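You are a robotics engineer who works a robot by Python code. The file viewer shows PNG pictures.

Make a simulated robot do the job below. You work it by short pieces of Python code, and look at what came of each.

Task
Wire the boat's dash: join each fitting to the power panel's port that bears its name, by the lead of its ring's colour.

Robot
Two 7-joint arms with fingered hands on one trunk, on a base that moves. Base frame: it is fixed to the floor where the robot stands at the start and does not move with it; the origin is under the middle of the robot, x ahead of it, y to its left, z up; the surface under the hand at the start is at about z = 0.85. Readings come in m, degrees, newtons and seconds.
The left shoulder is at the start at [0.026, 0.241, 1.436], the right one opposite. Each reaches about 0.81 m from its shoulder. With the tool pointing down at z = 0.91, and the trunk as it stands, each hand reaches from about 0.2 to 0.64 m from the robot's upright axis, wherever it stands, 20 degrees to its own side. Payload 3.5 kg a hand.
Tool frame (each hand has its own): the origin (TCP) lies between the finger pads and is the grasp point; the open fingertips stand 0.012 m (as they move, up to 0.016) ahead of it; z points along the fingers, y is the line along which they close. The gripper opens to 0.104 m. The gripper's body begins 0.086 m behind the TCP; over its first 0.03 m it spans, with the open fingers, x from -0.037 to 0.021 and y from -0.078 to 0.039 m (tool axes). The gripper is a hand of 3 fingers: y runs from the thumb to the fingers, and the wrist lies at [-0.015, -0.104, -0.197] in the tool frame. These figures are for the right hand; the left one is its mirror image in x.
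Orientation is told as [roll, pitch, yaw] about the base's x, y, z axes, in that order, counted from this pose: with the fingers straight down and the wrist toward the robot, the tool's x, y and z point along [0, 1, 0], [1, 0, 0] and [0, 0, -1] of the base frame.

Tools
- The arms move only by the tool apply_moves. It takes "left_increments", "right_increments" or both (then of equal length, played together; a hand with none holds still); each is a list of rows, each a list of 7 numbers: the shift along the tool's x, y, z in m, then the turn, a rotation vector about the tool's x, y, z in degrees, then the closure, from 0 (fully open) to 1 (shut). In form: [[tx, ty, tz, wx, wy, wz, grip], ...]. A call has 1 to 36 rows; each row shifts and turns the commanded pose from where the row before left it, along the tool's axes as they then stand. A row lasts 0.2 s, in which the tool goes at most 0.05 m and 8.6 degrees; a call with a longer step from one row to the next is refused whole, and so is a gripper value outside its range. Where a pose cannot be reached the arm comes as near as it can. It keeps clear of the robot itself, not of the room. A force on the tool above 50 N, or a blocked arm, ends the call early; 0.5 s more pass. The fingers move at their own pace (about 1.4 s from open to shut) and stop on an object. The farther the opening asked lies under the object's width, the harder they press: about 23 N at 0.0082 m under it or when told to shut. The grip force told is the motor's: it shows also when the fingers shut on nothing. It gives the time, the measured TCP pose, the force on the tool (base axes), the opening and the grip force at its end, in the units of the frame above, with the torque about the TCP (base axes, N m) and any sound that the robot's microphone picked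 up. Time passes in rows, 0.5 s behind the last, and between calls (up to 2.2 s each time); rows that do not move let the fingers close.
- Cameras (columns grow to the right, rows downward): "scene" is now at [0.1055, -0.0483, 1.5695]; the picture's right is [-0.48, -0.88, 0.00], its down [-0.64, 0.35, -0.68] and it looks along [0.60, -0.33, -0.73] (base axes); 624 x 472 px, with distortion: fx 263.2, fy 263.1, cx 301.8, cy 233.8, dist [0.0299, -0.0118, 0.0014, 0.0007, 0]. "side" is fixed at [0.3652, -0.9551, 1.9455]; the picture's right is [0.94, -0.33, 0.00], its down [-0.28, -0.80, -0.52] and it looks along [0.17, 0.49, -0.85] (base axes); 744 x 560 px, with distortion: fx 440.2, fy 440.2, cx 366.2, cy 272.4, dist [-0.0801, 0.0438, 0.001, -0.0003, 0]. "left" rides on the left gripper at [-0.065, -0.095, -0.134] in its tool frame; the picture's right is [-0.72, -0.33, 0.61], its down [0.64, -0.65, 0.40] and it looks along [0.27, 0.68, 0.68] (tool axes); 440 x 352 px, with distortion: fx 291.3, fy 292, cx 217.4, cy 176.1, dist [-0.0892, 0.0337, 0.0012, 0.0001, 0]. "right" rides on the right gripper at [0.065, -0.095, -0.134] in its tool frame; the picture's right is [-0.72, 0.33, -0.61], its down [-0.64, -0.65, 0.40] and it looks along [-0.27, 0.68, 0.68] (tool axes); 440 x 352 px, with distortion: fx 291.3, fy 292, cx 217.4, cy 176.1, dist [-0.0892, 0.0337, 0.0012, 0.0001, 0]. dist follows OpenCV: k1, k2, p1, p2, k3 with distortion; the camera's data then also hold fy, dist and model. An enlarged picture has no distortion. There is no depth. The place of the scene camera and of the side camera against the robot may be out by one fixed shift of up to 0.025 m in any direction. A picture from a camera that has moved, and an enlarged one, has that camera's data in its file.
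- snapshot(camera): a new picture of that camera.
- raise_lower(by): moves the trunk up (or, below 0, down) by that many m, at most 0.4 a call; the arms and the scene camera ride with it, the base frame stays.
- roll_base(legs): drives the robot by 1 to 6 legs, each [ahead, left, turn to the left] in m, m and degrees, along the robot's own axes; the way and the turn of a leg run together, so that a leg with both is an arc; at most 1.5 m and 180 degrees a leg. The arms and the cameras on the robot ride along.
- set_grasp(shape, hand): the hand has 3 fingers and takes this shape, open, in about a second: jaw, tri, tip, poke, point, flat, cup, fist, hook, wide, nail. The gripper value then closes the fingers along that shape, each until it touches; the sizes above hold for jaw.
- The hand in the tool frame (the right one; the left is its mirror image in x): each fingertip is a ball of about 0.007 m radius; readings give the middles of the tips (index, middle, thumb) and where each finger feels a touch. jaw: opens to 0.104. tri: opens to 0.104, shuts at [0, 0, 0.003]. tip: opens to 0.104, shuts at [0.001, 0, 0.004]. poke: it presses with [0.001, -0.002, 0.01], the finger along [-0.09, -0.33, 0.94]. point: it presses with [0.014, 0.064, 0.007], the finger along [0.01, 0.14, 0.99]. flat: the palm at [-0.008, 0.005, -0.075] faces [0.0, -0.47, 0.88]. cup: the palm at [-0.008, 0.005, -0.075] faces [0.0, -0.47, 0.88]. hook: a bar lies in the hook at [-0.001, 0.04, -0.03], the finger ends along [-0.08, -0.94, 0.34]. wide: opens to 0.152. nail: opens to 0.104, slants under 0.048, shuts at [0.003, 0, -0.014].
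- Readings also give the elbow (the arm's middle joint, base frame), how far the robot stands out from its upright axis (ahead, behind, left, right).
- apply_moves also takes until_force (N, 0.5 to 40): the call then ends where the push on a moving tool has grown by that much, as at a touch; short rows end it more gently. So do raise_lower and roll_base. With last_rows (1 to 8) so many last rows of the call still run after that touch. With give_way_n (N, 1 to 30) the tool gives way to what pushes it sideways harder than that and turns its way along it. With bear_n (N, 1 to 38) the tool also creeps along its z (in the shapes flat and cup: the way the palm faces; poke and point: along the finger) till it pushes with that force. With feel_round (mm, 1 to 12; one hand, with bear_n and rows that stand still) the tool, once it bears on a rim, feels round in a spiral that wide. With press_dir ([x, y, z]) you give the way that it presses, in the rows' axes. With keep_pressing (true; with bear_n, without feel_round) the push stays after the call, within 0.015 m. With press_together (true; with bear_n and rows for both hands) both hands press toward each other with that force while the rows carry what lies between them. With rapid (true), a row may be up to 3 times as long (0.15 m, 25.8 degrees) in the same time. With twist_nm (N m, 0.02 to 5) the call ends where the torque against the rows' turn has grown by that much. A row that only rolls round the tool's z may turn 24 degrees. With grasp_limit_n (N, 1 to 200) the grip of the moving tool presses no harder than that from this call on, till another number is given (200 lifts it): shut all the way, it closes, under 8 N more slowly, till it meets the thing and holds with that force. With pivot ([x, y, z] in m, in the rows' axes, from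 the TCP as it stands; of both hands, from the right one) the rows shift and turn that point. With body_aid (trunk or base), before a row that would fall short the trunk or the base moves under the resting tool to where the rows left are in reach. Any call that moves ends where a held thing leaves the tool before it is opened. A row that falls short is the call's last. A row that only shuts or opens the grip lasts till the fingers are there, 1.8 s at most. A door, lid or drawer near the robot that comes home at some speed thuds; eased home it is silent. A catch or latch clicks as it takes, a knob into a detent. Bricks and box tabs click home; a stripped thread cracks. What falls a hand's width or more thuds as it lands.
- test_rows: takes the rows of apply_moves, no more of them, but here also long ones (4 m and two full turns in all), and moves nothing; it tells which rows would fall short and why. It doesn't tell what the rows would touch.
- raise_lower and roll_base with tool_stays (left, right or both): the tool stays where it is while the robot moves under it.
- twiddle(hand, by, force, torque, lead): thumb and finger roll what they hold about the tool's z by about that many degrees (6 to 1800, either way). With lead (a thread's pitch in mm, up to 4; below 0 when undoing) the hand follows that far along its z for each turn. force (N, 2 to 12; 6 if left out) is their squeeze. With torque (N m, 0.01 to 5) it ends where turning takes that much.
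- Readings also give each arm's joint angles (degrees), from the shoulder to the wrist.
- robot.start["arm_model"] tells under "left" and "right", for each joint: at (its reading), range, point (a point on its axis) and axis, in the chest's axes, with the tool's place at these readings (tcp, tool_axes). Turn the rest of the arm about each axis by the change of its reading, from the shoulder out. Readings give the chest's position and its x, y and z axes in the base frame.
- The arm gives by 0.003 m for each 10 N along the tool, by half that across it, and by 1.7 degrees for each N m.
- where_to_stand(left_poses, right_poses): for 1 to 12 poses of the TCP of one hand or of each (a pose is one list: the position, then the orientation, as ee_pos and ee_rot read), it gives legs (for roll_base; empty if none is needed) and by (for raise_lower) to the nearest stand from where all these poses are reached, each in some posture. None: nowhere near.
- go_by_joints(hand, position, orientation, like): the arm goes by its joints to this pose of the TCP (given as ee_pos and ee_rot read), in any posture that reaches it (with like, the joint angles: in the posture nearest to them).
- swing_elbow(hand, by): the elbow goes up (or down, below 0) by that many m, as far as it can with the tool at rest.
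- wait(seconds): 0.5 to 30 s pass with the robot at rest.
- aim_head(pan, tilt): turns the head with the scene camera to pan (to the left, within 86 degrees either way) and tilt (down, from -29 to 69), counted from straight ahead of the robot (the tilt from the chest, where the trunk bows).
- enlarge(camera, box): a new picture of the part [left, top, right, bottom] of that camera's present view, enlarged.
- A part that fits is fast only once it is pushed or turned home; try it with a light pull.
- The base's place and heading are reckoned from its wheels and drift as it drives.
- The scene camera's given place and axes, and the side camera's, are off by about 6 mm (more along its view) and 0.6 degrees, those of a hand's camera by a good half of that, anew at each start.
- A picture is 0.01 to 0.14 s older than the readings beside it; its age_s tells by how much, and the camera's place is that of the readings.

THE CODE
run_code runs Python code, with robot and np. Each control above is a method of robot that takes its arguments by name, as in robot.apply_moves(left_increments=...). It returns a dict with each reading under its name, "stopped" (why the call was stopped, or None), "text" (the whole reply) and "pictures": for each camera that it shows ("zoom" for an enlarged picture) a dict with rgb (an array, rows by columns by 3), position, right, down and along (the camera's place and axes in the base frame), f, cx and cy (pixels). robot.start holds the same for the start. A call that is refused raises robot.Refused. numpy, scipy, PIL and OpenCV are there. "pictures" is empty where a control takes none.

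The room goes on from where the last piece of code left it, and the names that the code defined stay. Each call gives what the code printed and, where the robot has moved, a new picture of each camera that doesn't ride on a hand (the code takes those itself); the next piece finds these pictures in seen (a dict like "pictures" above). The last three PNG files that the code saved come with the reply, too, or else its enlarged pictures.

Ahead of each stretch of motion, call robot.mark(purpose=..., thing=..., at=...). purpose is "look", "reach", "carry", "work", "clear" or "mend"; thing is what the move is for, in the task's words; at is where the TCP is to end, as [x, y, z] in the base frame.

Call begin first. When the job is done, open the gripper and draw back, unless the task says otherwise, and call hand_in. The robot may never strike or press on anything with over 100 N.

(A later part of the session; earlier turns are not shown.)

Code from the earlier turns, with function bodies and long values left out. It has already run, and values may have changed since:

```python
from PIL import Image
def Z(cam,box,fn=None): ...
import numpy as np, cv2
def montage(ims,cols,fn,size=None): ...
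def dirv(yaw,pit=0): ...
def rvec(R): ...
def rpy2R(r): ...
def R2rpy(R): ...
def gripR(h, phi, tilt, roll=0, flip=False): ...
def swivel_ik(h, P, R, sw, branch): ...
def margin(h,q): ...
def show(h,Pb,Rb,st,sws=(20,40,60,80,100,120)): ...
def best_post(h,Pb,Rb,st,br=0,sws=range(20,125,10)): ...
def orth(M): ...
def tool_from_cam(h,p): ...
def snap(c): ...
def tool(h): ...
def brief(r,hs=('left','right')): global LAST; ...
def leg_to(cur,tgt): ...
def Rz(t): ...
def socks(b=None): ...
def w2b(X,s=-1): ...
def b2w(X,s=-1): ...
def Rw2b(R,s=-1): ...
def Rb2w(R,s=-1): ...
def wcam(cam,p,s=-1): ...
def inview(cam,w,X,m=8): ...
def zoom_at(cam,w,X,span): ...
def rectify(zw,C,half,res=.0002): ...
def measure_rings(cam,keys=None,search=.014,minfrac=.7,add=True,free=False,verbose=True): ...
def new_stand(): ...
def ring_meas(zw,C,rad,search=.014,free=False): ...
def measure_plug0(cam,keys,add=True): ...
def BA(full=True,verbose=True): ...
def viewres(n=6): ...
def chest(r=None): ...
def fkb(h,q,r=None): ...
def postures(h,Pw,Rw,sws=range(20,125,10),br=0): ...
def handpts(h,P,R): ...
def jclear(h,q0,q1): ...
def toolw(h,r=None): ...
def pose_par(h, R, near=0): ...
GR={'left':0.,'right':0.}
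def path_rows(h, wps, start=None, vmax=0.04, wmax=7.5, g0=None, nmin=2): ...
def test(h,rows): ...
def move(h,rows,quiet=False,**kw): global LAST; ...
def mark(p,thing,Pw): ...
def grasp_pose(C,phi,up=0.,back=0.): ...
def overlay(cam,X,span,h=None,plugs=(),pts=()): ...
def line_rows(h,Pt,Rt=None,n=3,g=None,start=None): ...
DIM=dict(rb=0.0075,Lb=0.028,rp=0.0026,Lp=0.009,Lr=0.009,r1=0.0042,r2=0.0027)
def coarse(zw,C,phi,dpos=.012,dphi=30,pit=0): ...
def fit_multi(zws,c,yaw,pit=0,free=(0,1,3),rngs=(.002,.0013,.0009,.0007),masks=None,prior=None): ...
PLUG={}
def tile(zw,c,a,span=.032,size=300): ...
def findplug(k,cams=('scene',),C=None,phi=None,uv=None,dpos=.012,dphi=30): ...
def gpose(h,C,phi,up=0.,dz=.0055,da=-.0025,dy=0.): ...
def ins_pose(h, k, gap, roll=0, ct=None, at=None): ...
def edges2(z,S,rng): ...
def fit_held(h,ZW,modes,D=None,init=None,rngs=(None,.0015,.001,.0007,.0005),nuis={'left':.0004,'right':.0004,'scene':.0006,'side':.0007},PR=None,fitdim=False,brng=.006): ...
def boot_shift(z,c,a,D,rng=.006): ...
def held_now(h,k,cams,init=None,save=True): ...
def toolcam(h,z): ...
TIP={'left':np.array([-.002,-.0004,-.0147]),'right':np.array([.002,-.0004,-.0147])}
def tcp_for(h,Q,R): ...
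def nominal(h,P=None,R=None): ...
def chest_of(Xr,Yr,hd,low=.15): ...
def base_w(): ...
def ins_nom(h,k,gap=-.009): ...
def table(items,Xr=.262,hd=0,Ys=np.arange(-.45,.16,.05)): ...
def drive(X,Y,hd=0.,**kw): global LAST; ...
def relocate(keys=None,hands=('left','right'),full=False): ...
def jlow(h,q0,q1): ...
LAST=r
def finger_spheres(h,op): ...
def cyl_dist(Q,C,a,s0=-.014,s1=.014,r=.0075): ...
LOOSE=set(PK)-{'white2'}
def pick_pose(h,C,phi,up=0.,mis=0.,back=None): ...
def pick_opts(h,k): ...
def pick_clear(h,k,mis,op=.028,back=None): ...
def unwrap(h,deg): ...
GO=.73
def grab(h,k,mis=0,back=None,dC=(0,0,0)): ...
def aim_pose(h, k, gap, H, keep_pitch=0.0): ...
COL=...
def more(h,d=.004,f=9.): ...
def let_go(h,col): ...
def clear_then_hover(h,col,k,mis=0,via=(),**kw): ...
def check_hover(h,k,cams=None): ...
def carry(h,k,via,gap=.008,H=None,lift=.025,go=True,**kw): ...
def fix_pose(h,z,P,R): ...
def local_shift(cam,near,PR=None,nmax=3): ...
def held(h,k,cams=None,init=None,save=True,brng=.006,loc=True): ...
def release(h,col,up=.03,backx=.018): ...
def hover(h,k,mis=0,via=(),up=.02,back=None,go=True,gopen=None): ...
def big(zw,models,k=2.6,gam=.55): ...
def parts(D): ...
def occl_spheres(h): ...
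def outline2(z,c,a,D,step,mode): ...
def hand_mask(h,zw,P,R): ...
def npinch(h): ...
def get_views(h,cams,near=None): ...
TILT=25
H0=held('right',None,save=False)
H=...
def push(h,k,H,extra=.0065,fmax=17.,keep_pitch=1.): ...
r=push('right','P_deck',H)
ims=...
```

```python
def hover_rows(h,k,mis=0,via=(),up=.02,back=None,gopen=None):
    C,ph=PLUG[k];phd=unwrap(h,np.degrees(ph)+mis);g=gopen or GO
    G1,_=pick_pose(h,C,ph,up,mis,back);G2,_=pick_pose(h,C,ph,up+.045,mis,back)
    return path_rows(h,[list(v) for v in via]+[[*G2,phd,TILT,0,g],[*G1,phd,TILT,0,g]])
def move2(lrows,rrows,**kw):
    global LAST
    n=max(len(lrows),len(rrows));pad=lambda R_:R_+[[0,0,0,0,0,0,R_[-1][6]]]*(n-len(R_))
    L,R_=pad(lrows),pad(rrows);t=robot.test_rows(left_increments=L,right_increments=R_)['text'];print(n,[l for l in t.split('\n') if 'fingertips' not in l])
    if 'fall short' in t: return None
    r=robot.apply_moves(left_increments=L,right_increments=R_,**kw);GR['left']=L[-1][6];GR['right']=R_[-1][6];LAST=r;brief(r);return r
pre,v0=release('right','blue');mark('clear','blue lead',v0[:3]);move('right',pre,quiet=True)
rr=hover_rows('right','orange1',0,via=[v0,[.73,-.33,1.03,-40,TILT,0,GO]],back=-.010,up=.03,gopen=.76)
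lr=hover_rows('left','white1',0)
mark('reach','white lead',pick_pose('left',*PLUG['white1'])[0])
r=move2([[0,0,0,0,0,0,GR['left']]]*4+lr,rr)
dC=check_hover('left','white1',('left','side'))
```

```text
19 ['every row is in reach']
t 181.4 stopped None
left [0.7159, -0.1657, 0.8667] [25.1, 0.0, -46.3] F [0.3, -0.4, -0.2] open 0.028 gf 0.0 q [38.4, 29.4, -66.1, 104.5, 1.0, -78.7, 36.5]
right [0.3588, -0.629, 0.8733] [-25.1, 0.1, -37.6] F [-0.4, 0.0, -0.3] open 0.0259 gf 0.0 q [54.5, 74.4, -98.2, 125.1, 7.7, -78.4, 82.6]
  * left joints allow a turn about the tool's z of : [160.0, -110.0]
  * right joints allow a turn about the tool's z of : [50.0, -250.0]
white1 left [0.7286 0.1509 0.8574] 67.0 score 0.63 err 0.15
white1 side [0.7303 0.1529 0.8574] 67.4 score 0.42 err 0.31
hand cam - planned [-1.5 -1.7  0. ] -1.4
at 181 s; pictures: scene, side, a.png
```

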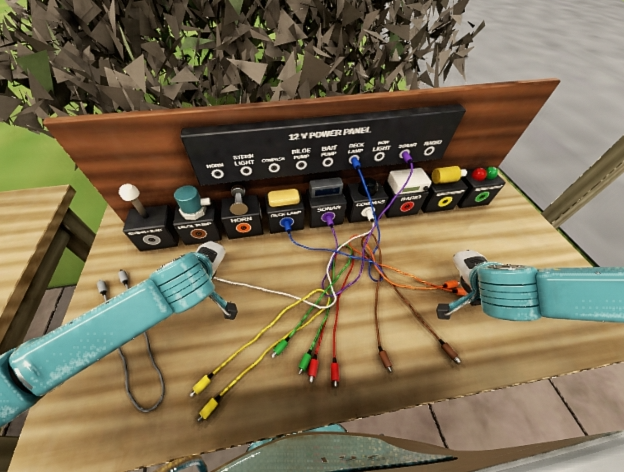

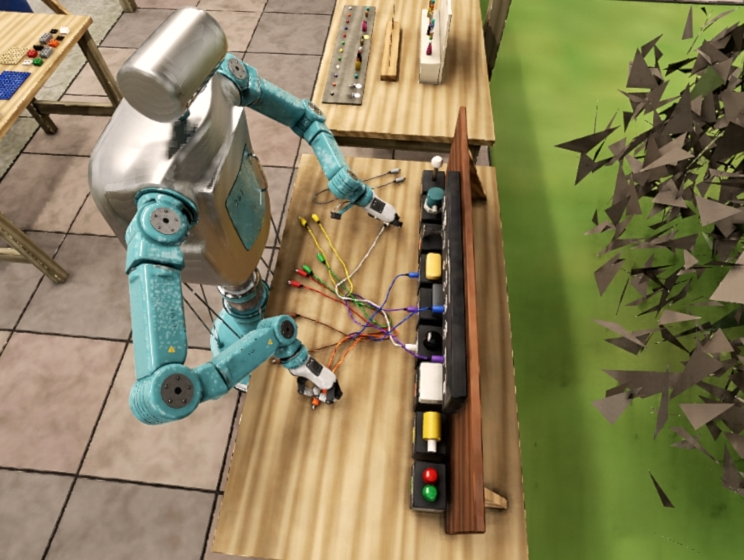

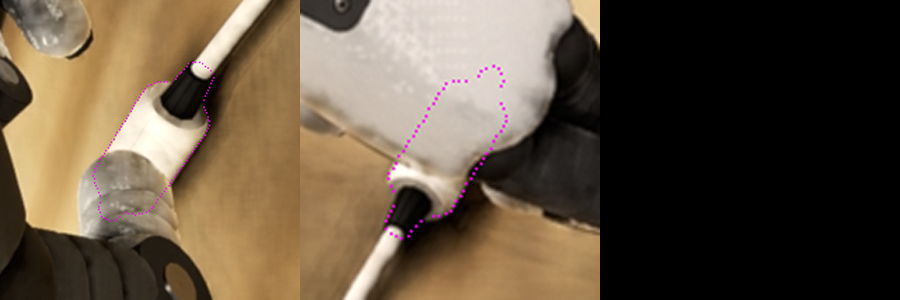

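```python
r=grab('left','white1',0,dC=dC*.3)
H0=held('left',None,save=False)
if r is not None and r['left_opening']>.005:
    r=carry('left','P_compass',[[.735,.08,.94,40,TILT,0,1],[.77,-.01,1.01,12,TILT,0,1]],H=H0,vmax=.03)
    if r: H=held('left','P_compass',('left','scene'),H0['x'],save=False);montage(H['ims']+H0['ims'],4,'a.png')
```

```text
touch [[-0.0063, 0.0175, -0.0066], None, None] dz 0.6 err [-0.7 -0.9] True
t 184.4 stopped None
left [0.7199, -0.1606, 0.8469] [25.0, -0.1, -45.7] F [-0.8, 0.9, 1.5] open 0.0112 gf 22.5 q [37.1, 29.2, -66.2, 101.1, -0.4, -75.4, 37.4]
  * left_touch : [[-0.0037, 0.0069, -0.0117], None, [-0.0024, -0.0081, -0.0132]]
  * left joints allow a turn about the tool's z of : [150.0, -110.0]
held: along,y,up mm [ 5.5 -0.2 -0.7] yaw,pitch [-1.2  0.5] sd [1.  0.7] tip sd y,z 0.76 0.67 nuis [-0.   0.2]
14 rows: every row is in reach
t 188.5 stopped None
left [0.7453, -0.3867, 1.0123] [20.6, -0.1, -114.7] F [0.6, 0.4, -0.3] open 0.0078 gf 9.9 q [72.3, 7.1, -64.9, 60.7, 74.5, -58.0, -53.8]
  * left_touch : [[-0.0015, 0.0055, -0.0113], None, [-0.0019, -0.0091, -0.0133]]
  * left joints allow a turn about the tool's z of : [30.0, -150.0]
   left shift [ 0.4 -0.2  0.5] ['F_deck', 'F_sonar', 'P_bow']
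   scene shift [-0.2 -0.1 -0.1] ['P_stern', 'P_bilge', 'P_bait']
held: along,y,up mm [ 6.  -0.7 -1.6] yaw,pitch [-2.   7.4] sd [0.6 0.5] tip sd y,z 0.53 0.58 nuis [ 0.1  0.3 -0.1 -0.1]
tip-socket mm [-9.3  1.5 -0.1] axis deg [1.7 2.9]
at 189 s; pictures: scene, side, a.png
```

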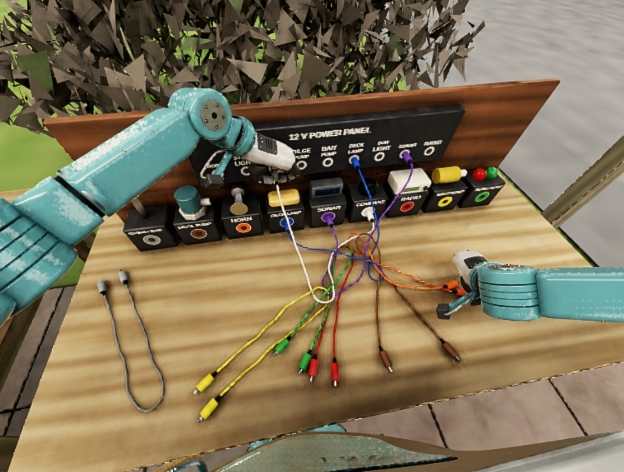

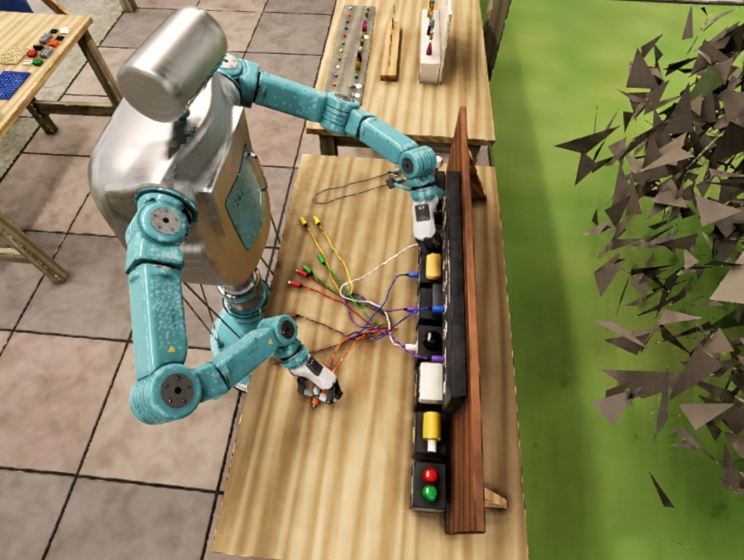

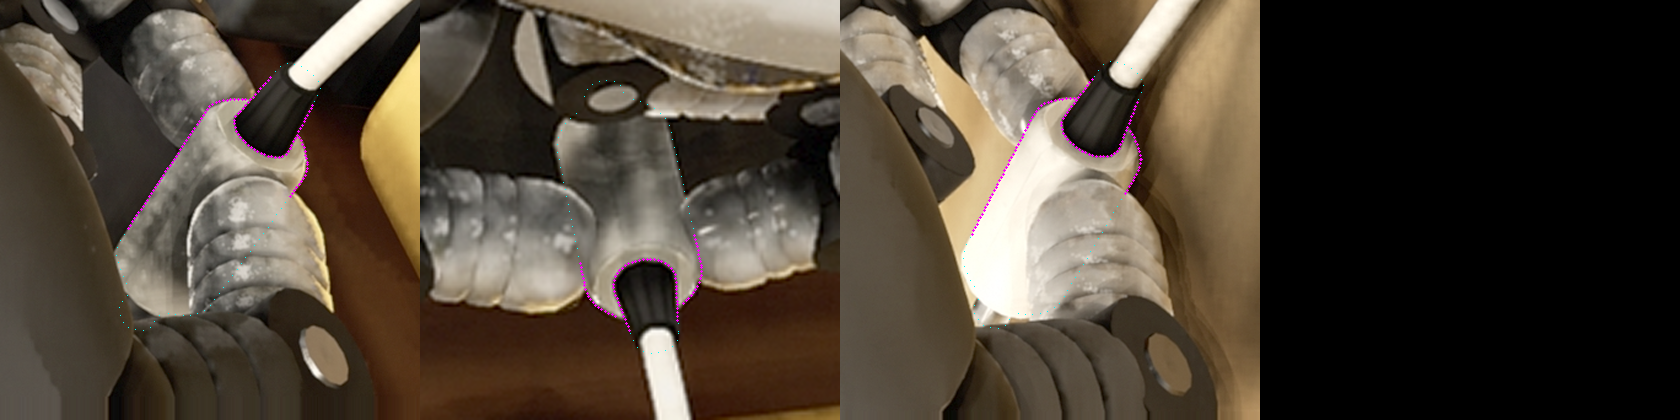

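```python
r=push('left','P_compass',H)
P,R=toolw('left');print('tip',np.round((P+R@H['ct']+R@H['at']*.023-socks()['P_compass'])*1000,1))
```

```text
t 191.1 stopped None
left [0.7639, -0.3955, 1.0127] [18.9, -0.2, -116.5] F [-8.4, 5.1, -0.4] open 0.0086 gf 22.8 q [75.2, 0.8, -61.9, 44.8, 80.3, -60.0, -66.1]
  * left_touch : [[-0.0035, 0.0062, -0.0118], None, [-0.0037, -0.0087, -0.0128]]
  * left joints allow a turn about the tool's z of : [10.0, -140.0]
  * heard : snap
F [-9.8  1.2 -0.4] heard snap
tip [10.7  0.3 -0.7]
at 191 s; pictures: scene, side
```

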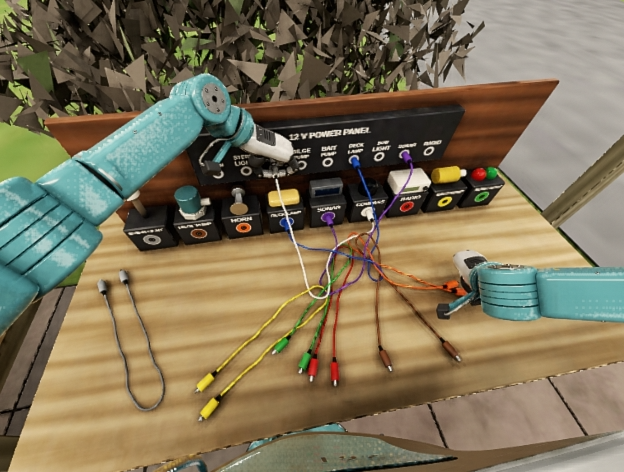

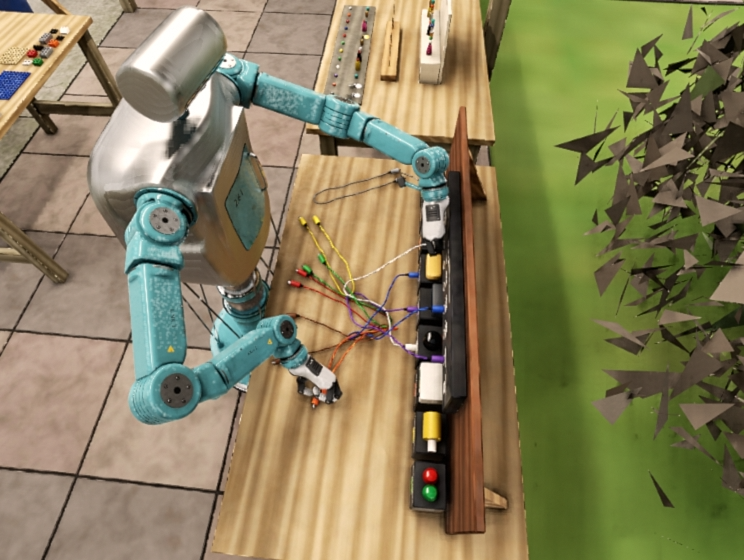

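```python
print({k:(np.round(v[0],4),round(np.degrees(v[1]))) for k,v in PLUG.items()}, LOOSE)
o1,i1=findplug('grey1',('scene','side'),dpos=.02)
o2,i2=findplug('grey2',('scene','side'),dpos=.02)
montage(i1+i2,2,'a.png')
table([('left','grey1'),('left','grey2'),('left','F_stern'),('left','P_stern'),('right','P_stern'),('right','orange1'),('right','orange2'),('right','F_horn'),('right','P_horn'),('left','F_horn'),('left','P_horn'),('right','brown1'),('right','brown2'),('right','F_bilge'),('right','P_bilge'),('left','F_bilge')],Xr=.254,Ys=np.arange(-.1,.16,.025))
```

```text
{'grey1': (array([0.7402, 0.3705, 0.8577]), 26), 'grey2': (array([0.7591, 0.3309, 0.8577]), 26), 'white1': (array([0.7301, 0.1526, 0.8574]), 68), 'white2': (array([ 0.794 , -0.2499,  0.8577]), -55), 'yellow1': (array([0.4915, 0.1669, 0.8577]), 145), 'yellow2': (array([0.4637, 0.1326, 0.8577]), 146), 'green1': (array([0.5558, 0.0147, 0.8577]), 126), 'green2': (array([ 0.5216, -0.0265,  0.8577]), 145), 'red1': (array([ 0.4986, -0.0553,  0.8577]), 163), 'red2': (array([ 0.4827, -0.0974,  0.8577]), 167), 'purple1': (array([ 0.5654, -0.212 ,  0.8574]), -169), 'purple2': (array([ 0.5872, -0.2204,  0.8577]), -154), 'brown1': (array([ 0.4884, -0.197 ,  0.8574]), -173), 'brown2': (array([ 0.482 , -0.3243,  0.8574]), -160), 'orange1': (array([ 0.5935, -0.4199,  0.8574]), -103), 'orange2': (array([ 0.6137, -0.4018,  0.8574]), -87), 'blue1': (array([ 0.7247, -0.5686,  0.8577]), -70), 'blue2': (array([ 0.7584, -0.4967,  0.8574]), -82)} {'orange2', 'brown1', 'yellow2', 'green1', 'red2', 'orange1', 'grey2', 'yellow1', 'grey1', 'red1', 'brown2', 'green2'}
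grey1 scene [0.7403 0.3709 0.8577] 25.6 score 0.85 err 0.12
grey1 side [0.7403 0.3704 0.8577] 25.7 score 0.75 err 0.1
grey2 scene [0.7594 0.3313 0.8577] 25.5 score 0.89 err 0.1
grey2 side [0.759  0.3312 0.8577] 27.5 score 0.57 err 0.33
                   -0.10 -0.08 -0.05 -0.03 -0.00  0.02  0.05  0.07  0.10  0.12  0.15
left  grey1           48    54    58    60    57    54    51    49    47    46    45
left  grey2           52    56    60    60    57    54    52    51    49    49    48
left  F_stern         32    37    41    45    48    50    52    53    54    54    54
left  P_stern         52    51    49    45    41    37    33    29    24    18    12
right P_stern         14    20    26    30    35    39    43    46    50    51    52
right orange1         21    21    21    22    23    25    27    30    33    37    40
right orange2         20    21    21    22    24    26    28    31    34    38    42
right F_horn           7    15    21    26    31    35    39    43    47    50    54
right P_horn         -99   -99    11    18    23    28    33    37    41    45    48
left  F_horn          54    54    54    50    47    43    39    35    31    26    21
left  P_horn          51    52    52    51    50    47    43    39    35    31    26
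right brown1           0     0     0     0     2     3     4     8     9    12    15
right brown2           6     8     8    11    13    13    13    14    15    17    20
right F_bilge        -99   -99   -99   -99     4    13    19    24    29    34    38
right P_bilge         39    43    46    50    51    52    52    51    50    48    46
left  F_bilge         48    51    52    53    54    54    54    51    48    44    40
at 191 s; pictures: a.png
```

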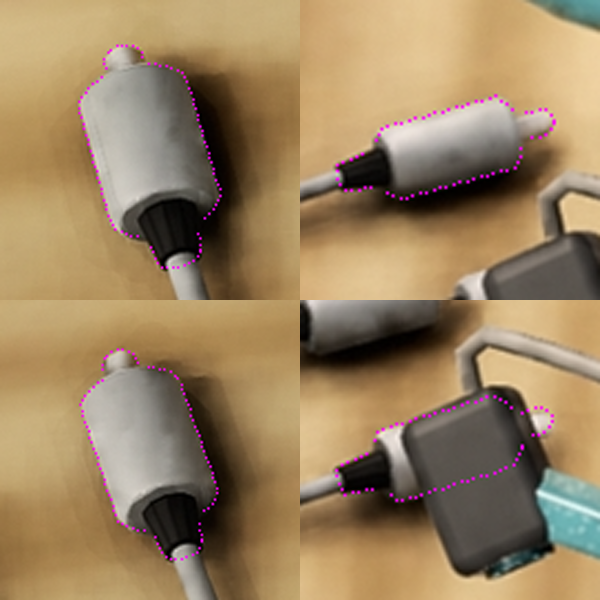

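```python
for k in ['yellow1','yellow2','green1','green2','red1','red2']: pass
pick_opts('left','grey2');pick_opts('left','grey1')
print(toolw('left')[0],toolw('right')[0])
Z('scene',[60,120,360,420],'a.png');
```

```text
grey2 mis -20 clear (-8.3, 'grey1') margin 66
grey2 mis -10 clear (-8.5, 'grey1') margin 63
grey2 mis 0 clear (-8.5, 'grey1') margin 58
grey2 mis 10 clear (-5.5, 'grey1') margin 54
grey2 mis 20 clear (0.6, 'grey1') margin 50
grey1 mis -20 clear (0.3, 'grey2') margin 62
grey1 mis -10 clear (-5.5, 'grey2') margin 64
grey1 mis 0 clear (-7.0, 'grey2') margin 58
grey1 mis 10 clear (-6.9, 'grey2') margin 54
grey1 mis 20 clear (-6.1, 'grey2') margin 50
[ 0.8669 -0.0433  1.0131] [ 0.5935 -0.4235  0.8742]
at 191 s; pictures: a.png
```

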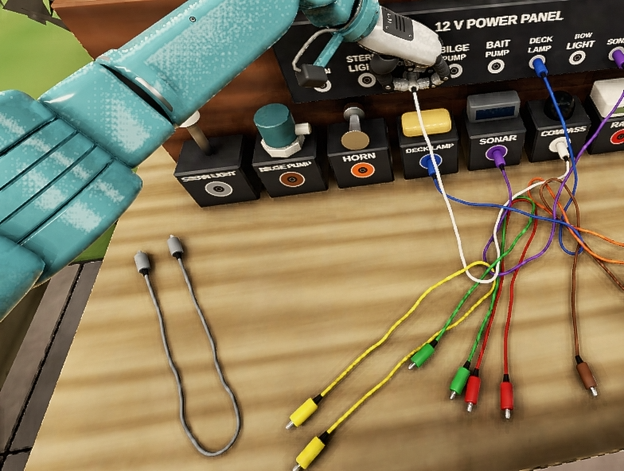

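```python
print(DIM,TIP)
for k in ['grey2','grey1']:
  for op in (.028,.024,.021):
    print(k,op,[(mis,pick_clear('left',k,mis,op)[0]) for mis in (-30,-25,-20,-15,0,15,20,25,30)])
print(LAST['right_opening'],GR)
```

```text
{'rb': 0.0075, 'Lb': 0.028, 'rp': 0.0026, 'Lp': 0.009, 'Lr': 0.0097, 'r1': 0.004, 'r2': 0.00285} {'left': array([-0.002 , -0.0004, -0.0147]), 'right': array([ 0.002 , -0.0004, -0.0147])}
grey2 0.028 [(-30, -7.4), (-25, -8.0), (-20, -8.3), (-15, -8.4), (0, -8.5), (15, -2.5), (20, 0.6), (25, 3.8), (30, 6.5)]
grey2 0.024 [(-30, -6.5), (-25, -7.2), (-20, -7.7), (-15, -8.0), (0, -8.2), (15, -2.1), (20, 0.8), (25, 3.8), (30, 6.9)]
grey2 0.021 [(-30, -5.7), (-25, -6.5), (-20, -7.1), (-15, -7.5), (0, -7.7), (15, -1.8), (20, 1.2), (25, 4.0), (30, 6.9)]
grey1 0.028 [(-30, 6.1), (-25, 3.4), (-20, 0.3), (-15, -2.8), (0, -7.0), (15, -6.5), (20, -6.1), (25, -5.6), (30, -4.9)]
grey1 0.024 [(-30, 6.5), (-25, 3.6), (-20, 0.7), (-15, -2.0), (0, -5.7), (15, -5.5), (20, -5.2), (25, -4.6), (30, -3.9)]
grey1 0.021 [(-30, 6.6), (-25, 3.9), (-20, 1.2), (-15, -1.2), (0, -4.9), (15, -4.8), (20, -4.4), (25, -3.8), (30, -3.0)]
0.0259 {'left': 1.0, 'right': 0.76}
at 191 s; pictures: none, as the robot has not moved
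```

```python
r=clear_then_hover('left','white','grey2',22,via=[[.80,.04,1.07,6,TILT,0,.76],[.745,.25,1.0,36,TILT,0,GO]])
dC=check_hover('left','grey2',('left','side'))
```

```text
16 rows: every row is in reach
t 196.4 stopped None
left [0.8102, -0.012, 0.8683] [25.3, 0.1, -67.1] F [0.5, -0.6, -0.8] open 0.0271 gf 0.1 q [38.1, 60.4, -61.5, 100.8, 31.1, -36.3, 4.6]
  * left joints allow a turn about the tool's z of : [200.0, -230.0]
err [-2.2 -1.3  2.5]
grey2 left [0.7579 0.3308 0.8577] 26.1 score 0.54 err 0.1
grey2 side [0.759  0.3309 0.8577] 26.6 score 0.37 err 0.54
hand cam - planned [-1.5 -0.4  0. ] 0.6
at 196 s; pictures: scene, side, a.png
```

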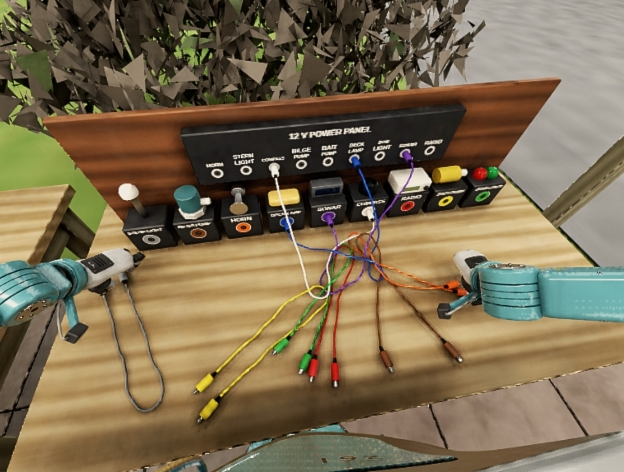

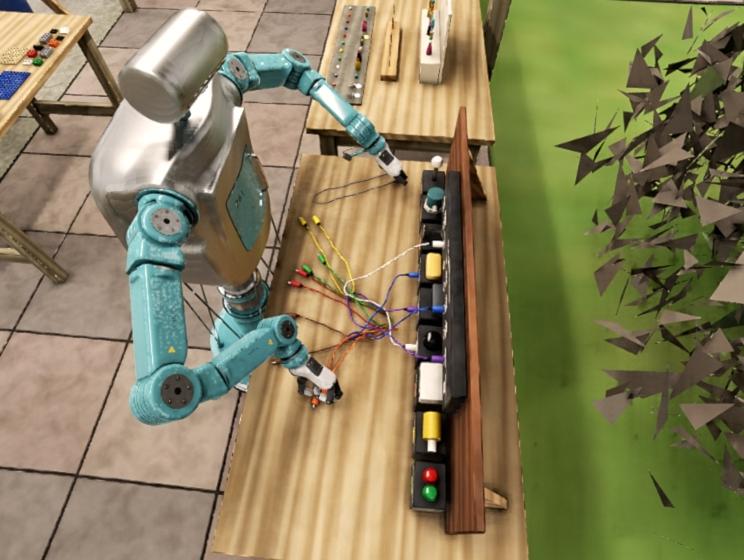

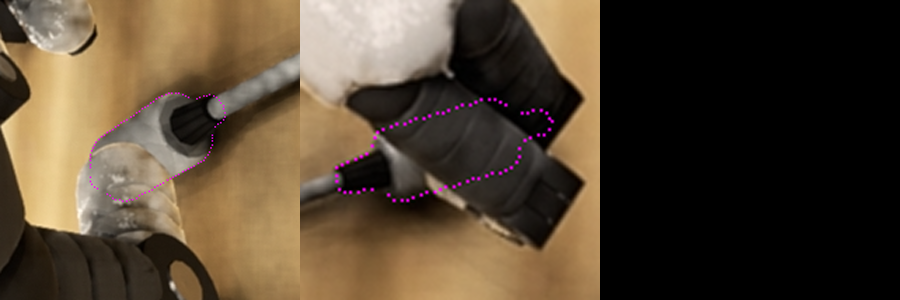

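```python
r=grab('left','grey2',22,dC=dC*.3)
if r: H0=held('left',None,save=True);print(np.round(H0['x'],4))
```

```text
touch [None, None, [0.0014, -0.0447, -0.0106]] dz 3.1 err [1.6 1. ] True
too high, not closing
at 198 s; pictures: scene, side
```

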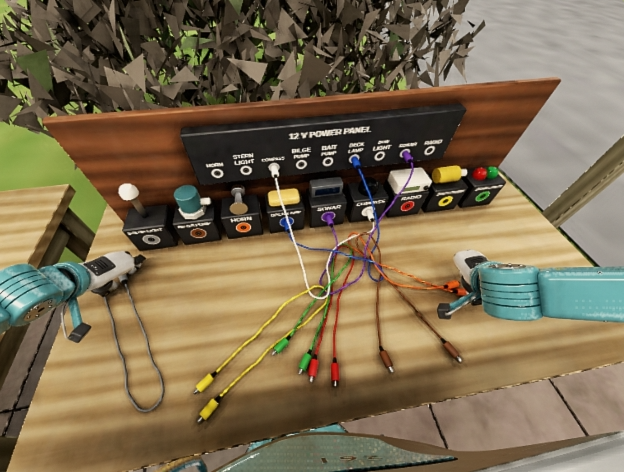

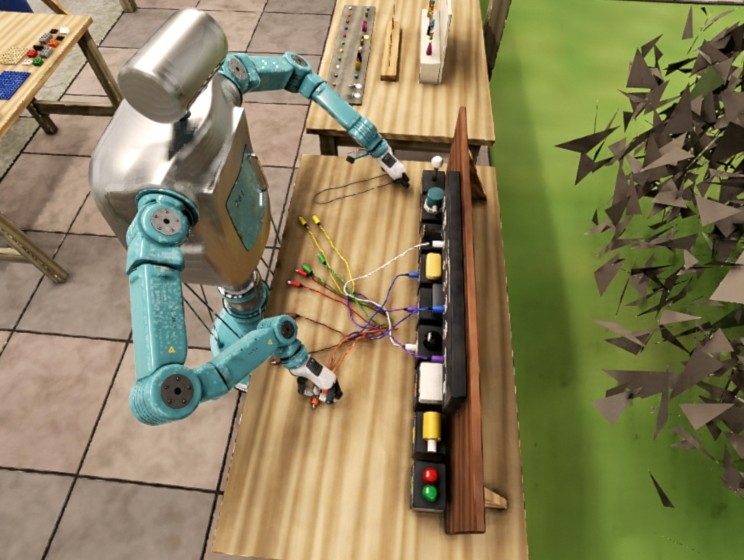

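```python
print(LAST['text'][:1500])
p=snap('left');Image.fromarray(p['rgb']).resize((880,704),Image.BICUBIC).save('b.png')
C,ph=PLUG['grey2']
ims=[overlay('left',(PLUG['grey2'][0]+PLUG['grey1'][0])/2,.14,'left',[(PLUG[k][0],dirv(PLUG[k][1])) for k in ('grey1','grey2')])]
Image.fromarray(ims[0]).save('a.png')
```

```text
time: 198.3
left_ee_pos: [0.8226, -0.0074, 0.8493]
left_ee_rot: [24.9, 0.0, -67.2]
left_wrist_force: [-1.2, -0.3, 1.4]
left_torque: [0.05, 0.0, -0.02]
left_opening: 0.0266
left_grip_force: 0.0
left_shape: nail
left_fingertips: [[-0.0018, 0.0206, -0.0143], [0.009, -0.0041, -0.0474], [-0.0018, -0.0215, -0.0154]]
left_touch: [-, -, [0.0014, -0.0447, -0.0106]]
left_joint angles: [38.2, 58.5, -62.5, 95.1, 32.7, -32.3, 2.1]
left_elbow: [0.5653, 0.2691, 1.138]
right_ee_pos: [0.3576, -0.6296, 0.8734]
right_ee_rot: [-25.1, 0.1, -37.5]
right_wrist_force: [0.1, 0.0, -1.1]
right_torque: [0.02, 0.01, 0.0]
right_opening: 0.0259
right_grip_force: 0.0
right_shape: nail
right_fingertips: [[0.0006, 0.0206, -0.0128], [-0.0087, -0.0042, -0.0473], [0.0014, -0.0214, -0.0151]]
right_joint angles: [54.7, 74.7, -98.0, 125.6, 7.9, -78.6, 82.4]
right_elbow: [0.12, -0.6357, 1.2095]
left joints allow a turn about the tool's z of: [190.0, -230.0]
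trunk travel left (down, up): [-0.376, 0.378]
robot x, y, heading: [0.2217, -0.104, -24.3]
stands out: [0.546, 0.24, 0.556, 0.59]
chest position: [0.2443, -0.1179, 1.2828]
chest axes: [[0.9084, -0.4115, -0.0745], [0.4126, 0.9109, 0.0001], [0.0678, -0.0308, 0.9972]]
head pan, tilt: [-10.0, 52.0]
stopped in row 6 (left hand): the force on the tool changed by as much as was asked; the commanded pose now lies on the row's line, as far along as the tool got
at 198 s; pictures: b.png, a.png
```

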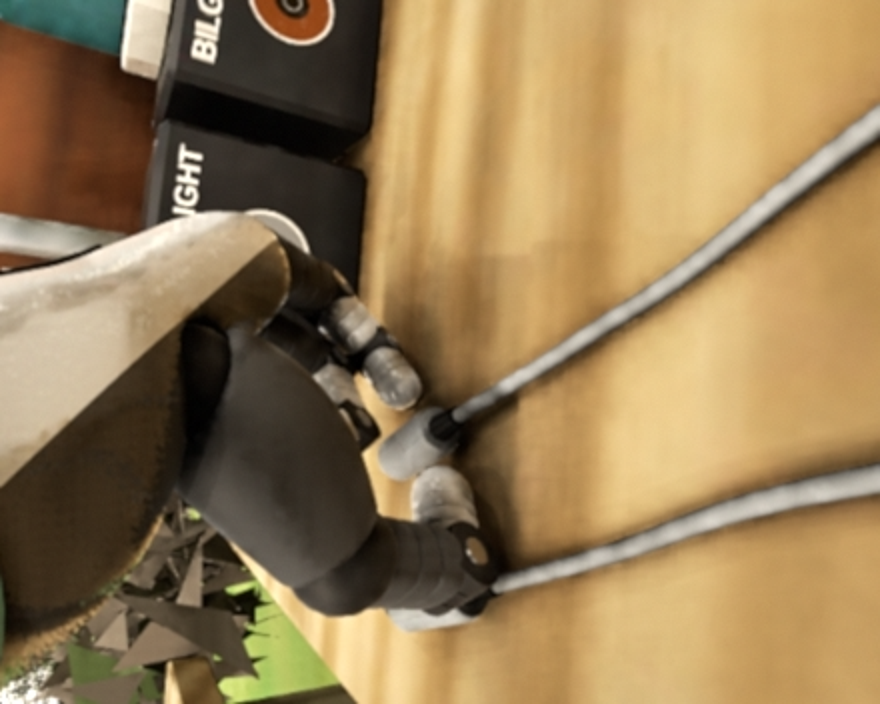

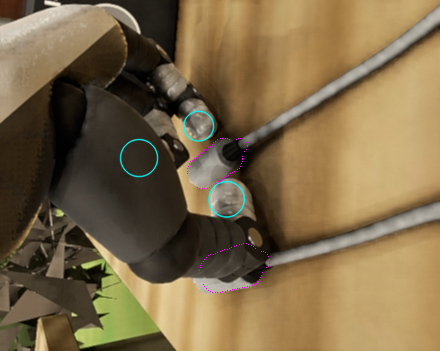

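```python
def regrab(h,k,mis,g=.835,back=None,dC=(0,0,0),tol=.0022):
    C,ph=PLUG[k];G,Rg=pick_pose(h,C+np.array(dC),ph,0,mis,back);P,R=toolw(h)
    rows=[[0,0,0,0,0,0,g]]+line_rows(h,G-[0,0,.004],Rg,4,g=g)
    r=move(h,rows,quiet=True,until_force=2.5);P,R=toolw(h);dz=P[2]-G[2]
    print('touch',r.get(h+'_touch'),'dz',round(dz*1000,1),'err',np.round((P-G)[:2]*1000,1),bool(r['stopped']),r[h+'_opening'])
    if dz>tol: print('too high, not closing');return None
    r=move(h,[[0,0,0,0,0,0,1.]],bear_n=2.,press_dir=[float(v) for v in R.T@[0,0,-1]],grasp_limit_n=200.);LOOSE.discard(k)
    return r
r=regrab('left','grey2',22,dC=dC*.3)
if r: H0=held('left',None,save=True);print(np.round(H0['x'],4))
```

```text
touch [[0.0003, 0.0072, -0.01], None, [-0.0021, -0.0069, -0.0123]] dz 3.6 err [1.5 1.1] True 0.0136
too high, not closing
at 200 s; pictures: scene, side
```

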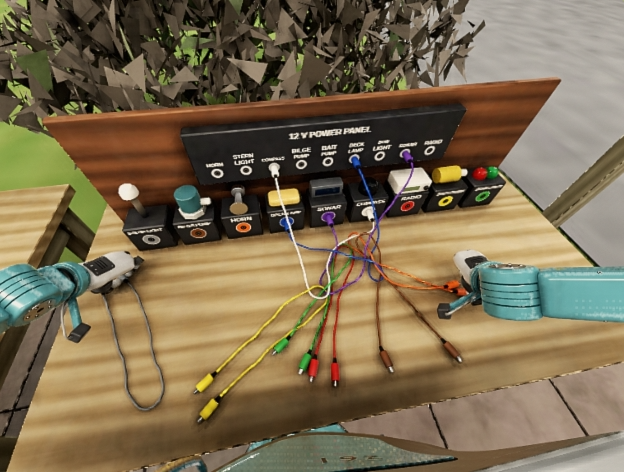

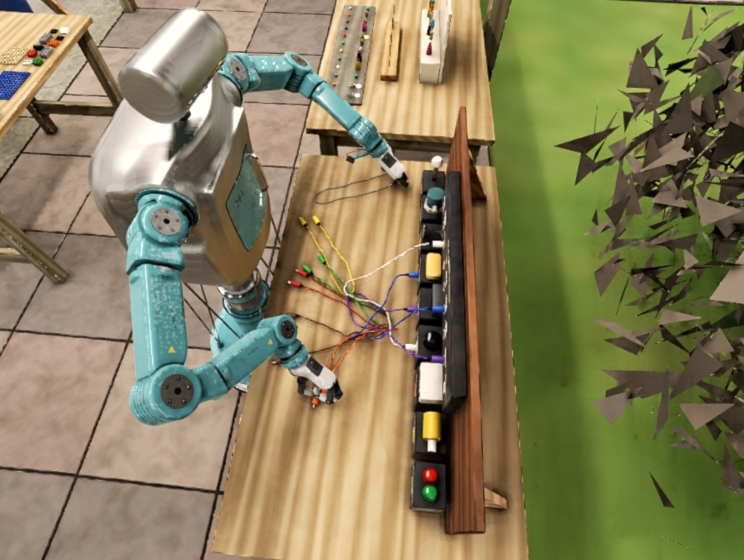

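```python
r=regrab('left','grey2',22,g=.79,dC=dC*.3)
if r: H0=held('left',None,save=True);print(np.round(H0['x'],4))
```

```text
touch [[-0.0062, 0.0136, -0.0066], None, None] dz -0.1 err [1.3 0.8] True 0.0222
t 203.3 stopped None
left [0.8218, -0.0084, 0.8461] [24.8, 0.0, -66.5] F [-0.1, -0.5, 1.1] open 0.0109 gf 10.8 q [37.6, 58.1, -62.1, 94.9, 31.9, -32.4, 2.8]
  * left_touch : [[-0.0017, 0.0065, -0.013], None, [-0.0031, -0.0082, -0.0158]]
  * left joints allow a turn about the tool's z of : [190.0, -220.0]
held: along,y,up mm [4.8 0.  0.4] yaw,pitch [2.2 5.9] sd [0.5 0.6] tip sd y,z 0.45 0.48 nuis [-0.1  0.1]
[ 0.0048  0.      0.0004  0.0391  0.103  -0.0001  0.0001]
at 203 s; pictures: scene, side, a.png
```

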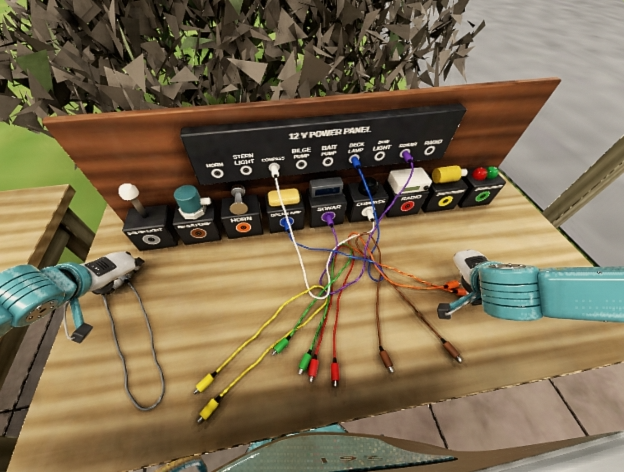

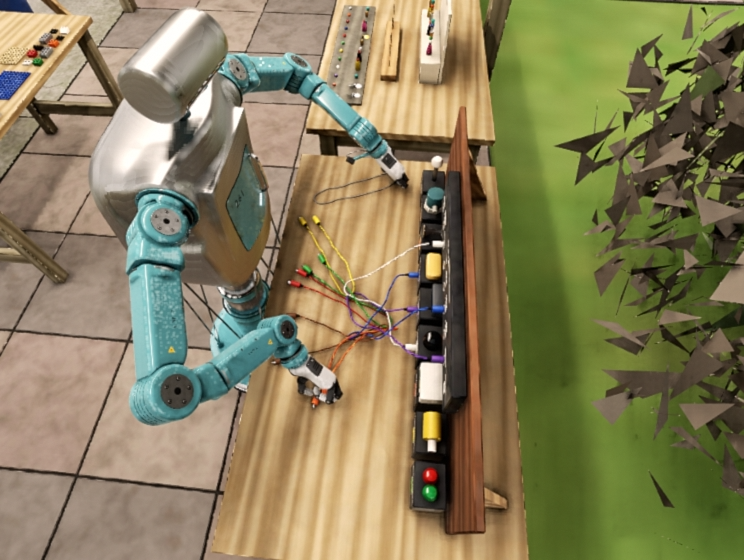

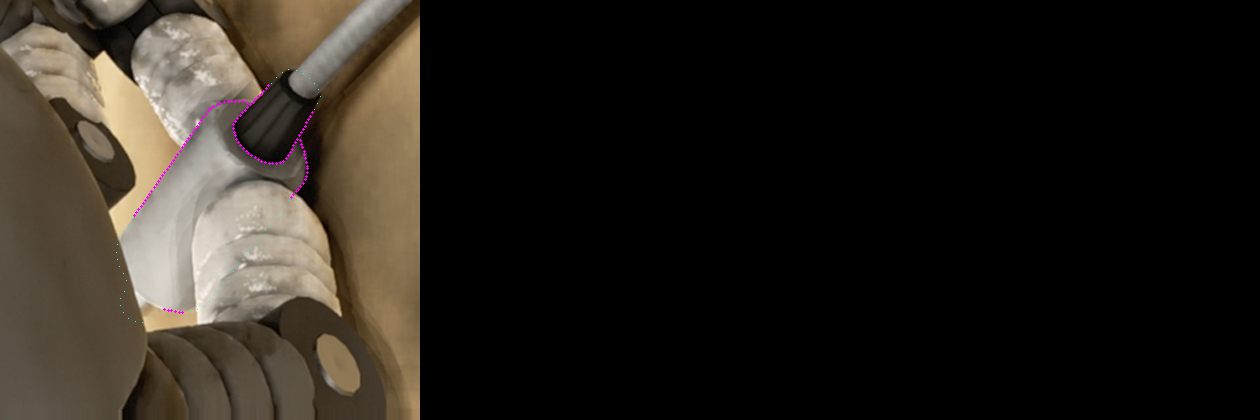

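```python
r=carry('left','F_stern',via=[[.758,.295,.888,22,TILT,0,1]],H=H0,vmax=.03,lift=.02)
H=held('left','F_stern',('left','scene'),H0['x'])
```

```text
9 rows: every row is in reach
t 205.6 stopped None
left [0.8288, -0.0859, 0.8818] [21.0, 0.3, -114.5] F [0.2, 0.1, -0.5] open 0.0096 gf 10.4 q [58.1, 47.4, -70.6, 70.0, 107.7, -48.2, -95.1]
  * left_touch : [[-0.0028, 0.0066, -0.0137], None, [-0.0037, -0.0069, -0.0154]]
  * left joints allow a turn about the tool's z of : [120.0, -30.0]
   left shift [ 0.4 -0.1  0.9] ['F_horn']
   scene shift [-0.1 -0.2 -0.1] ['F_bilge', 'F_horn', 'P_horn']
held: along,y,up mm [ 5.4 -0.1 -0.4] yaw,pitch [1.4 7.2] sd [0.3 0.4] tip sd y,z 0.35 0.43 nuis [ 0.1  0.2  0.3 -0.2]
tip-socket mm [-8.9 -0.6  3.1] axis deg [-1.4  3.2]
at 206 s; pictures: scene, side, a.png
```

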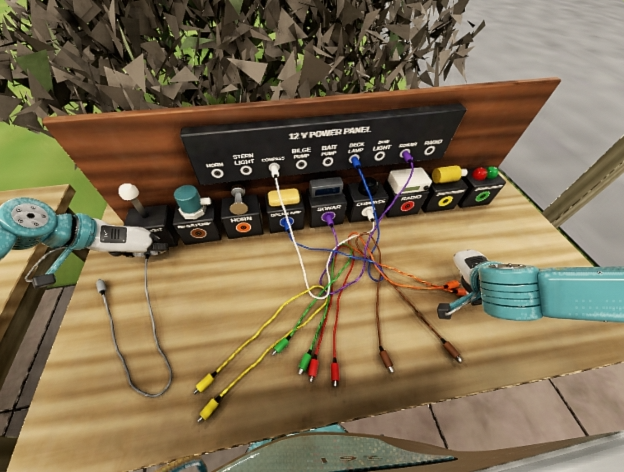

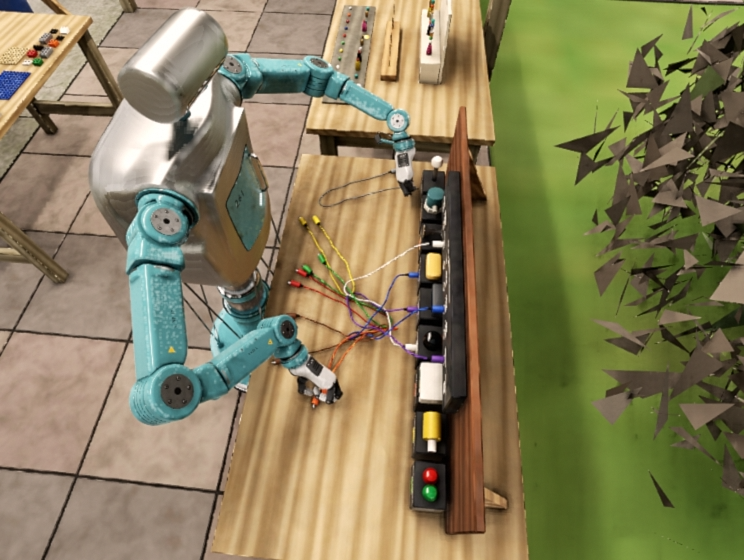

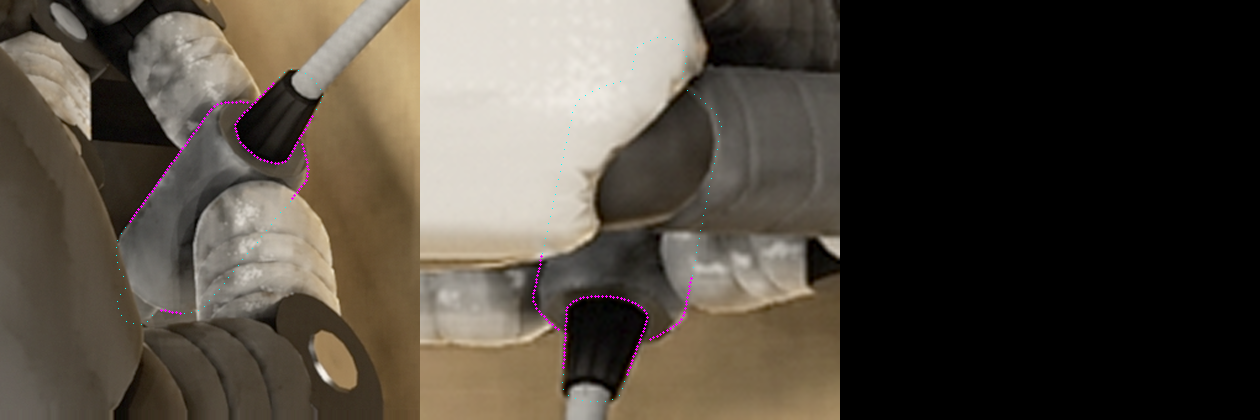

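```python
r=push('left','F_stern',H)
P,R=toolw('left');print('tip',np.round((P+R@H['ct']+R@H['at']*.023-socks()['F_stern'])*1000,1))
H2=held('left','F_stern',('left','scene'),H['x'])
```

```text
t 208.4 stopped None
left [0.8454, -0.0956, 0.8777] [18.7, 0.1, -113.2] F [-9.3, 2.0, -1.2] open 0.0081 gf 22.5 q [60.2, 41.8, -69.8, 60.0, 108.7, -52.4, -96.9]
  * left_touch : [[-0.003, 0.0049, -0.013], None, [-0.0029, -0.0088, -0.0139]]
  * left joints allow a turn about the tool's z of : [50.0, -30.0]
  * heard : snap
F [-9.3 -2.  -1.2] heard snap
tip [10.7 -1.5 -2.2]
   left shift [0.6 0.  0.6] ['F_horn']
   scene shift [-0.1 -0.2 -0.1] ['F_bilge', 'F_horn', 'P_horn']
held: along,y,up mm [ 2.2 -0.9  0.5] yaw,pitch [-0.2 10.1] sd [0.4 0.4] tip sd y,z 0.42 0.5 nuis [ 0.1  0.2 -0.3 -0.2]
tip-socket mm [8.1 0.1 0.6] axis deg [1.4 3.7]
at 208 s; pictures: scene, side, a.png
```

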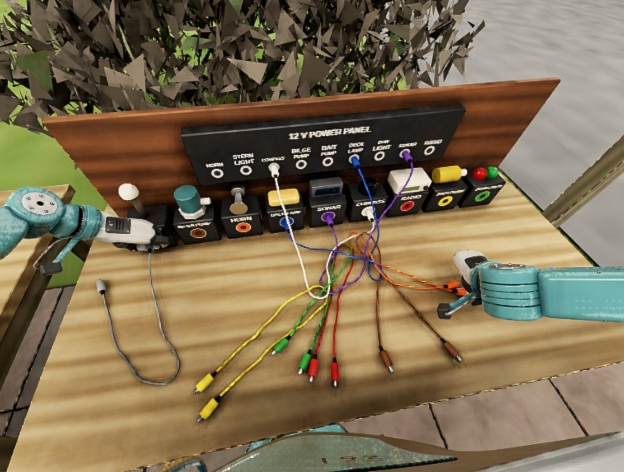

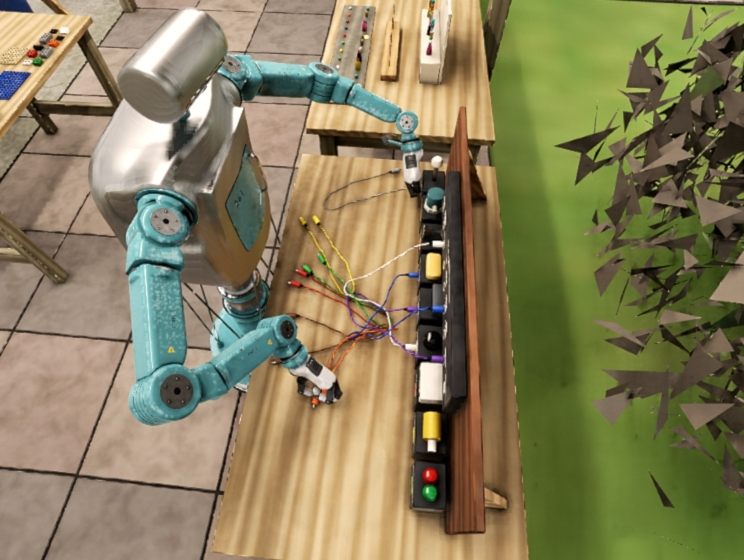

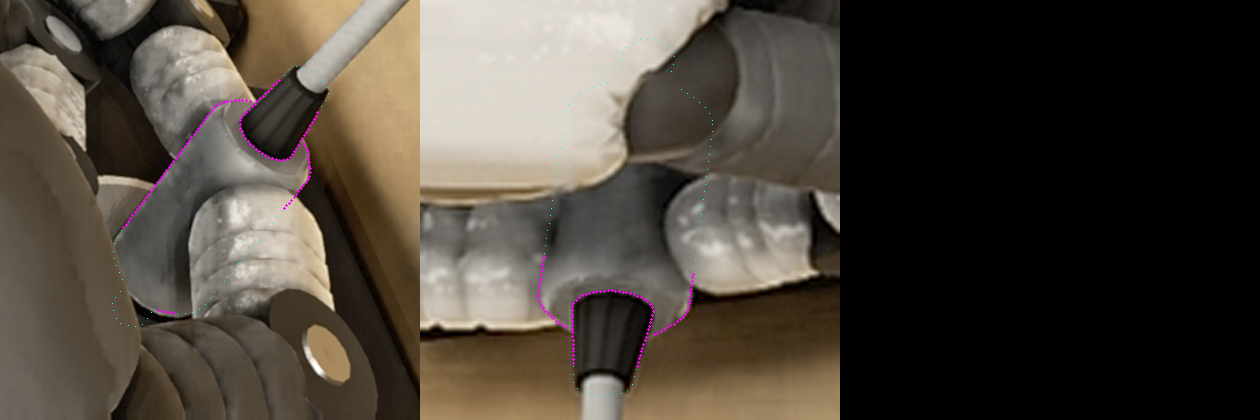

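```python
def clear_to(h,col,wps):
    pre,v0=release(h,col);mark('clear',col+' lead',wps[-1][:3])
    move(h,pre,quiet=True)
    rows=path_rows(h,[v0]+[list(w) for w in wps])
    if test(h,rows): return move(h,rows)
r=clear_to('left','grey',[[.735,.275,.96,20,TILT,0,GO]])
z=Z('scene',[290,200,420,310],'a.png')
z=Z('side',[330,270,430,370],'b.png')
```

```text
7 rows: every row is in reach
t 212.0 stopped None
left [0.7761, -0.0531, 0.9584] [24.9, 0.0, -94.4] F [0.3, 0.0, -0.9] open 0.0283 gf 0.0 q [61.4, 68.9, -76.8, 109.9, 72.1, -33.9, -36.5]
  * left joints allow a turn about the tool's z of : [200.0, -190.0]
at 212 s; pictures: scene, side, a.png, b.png
```

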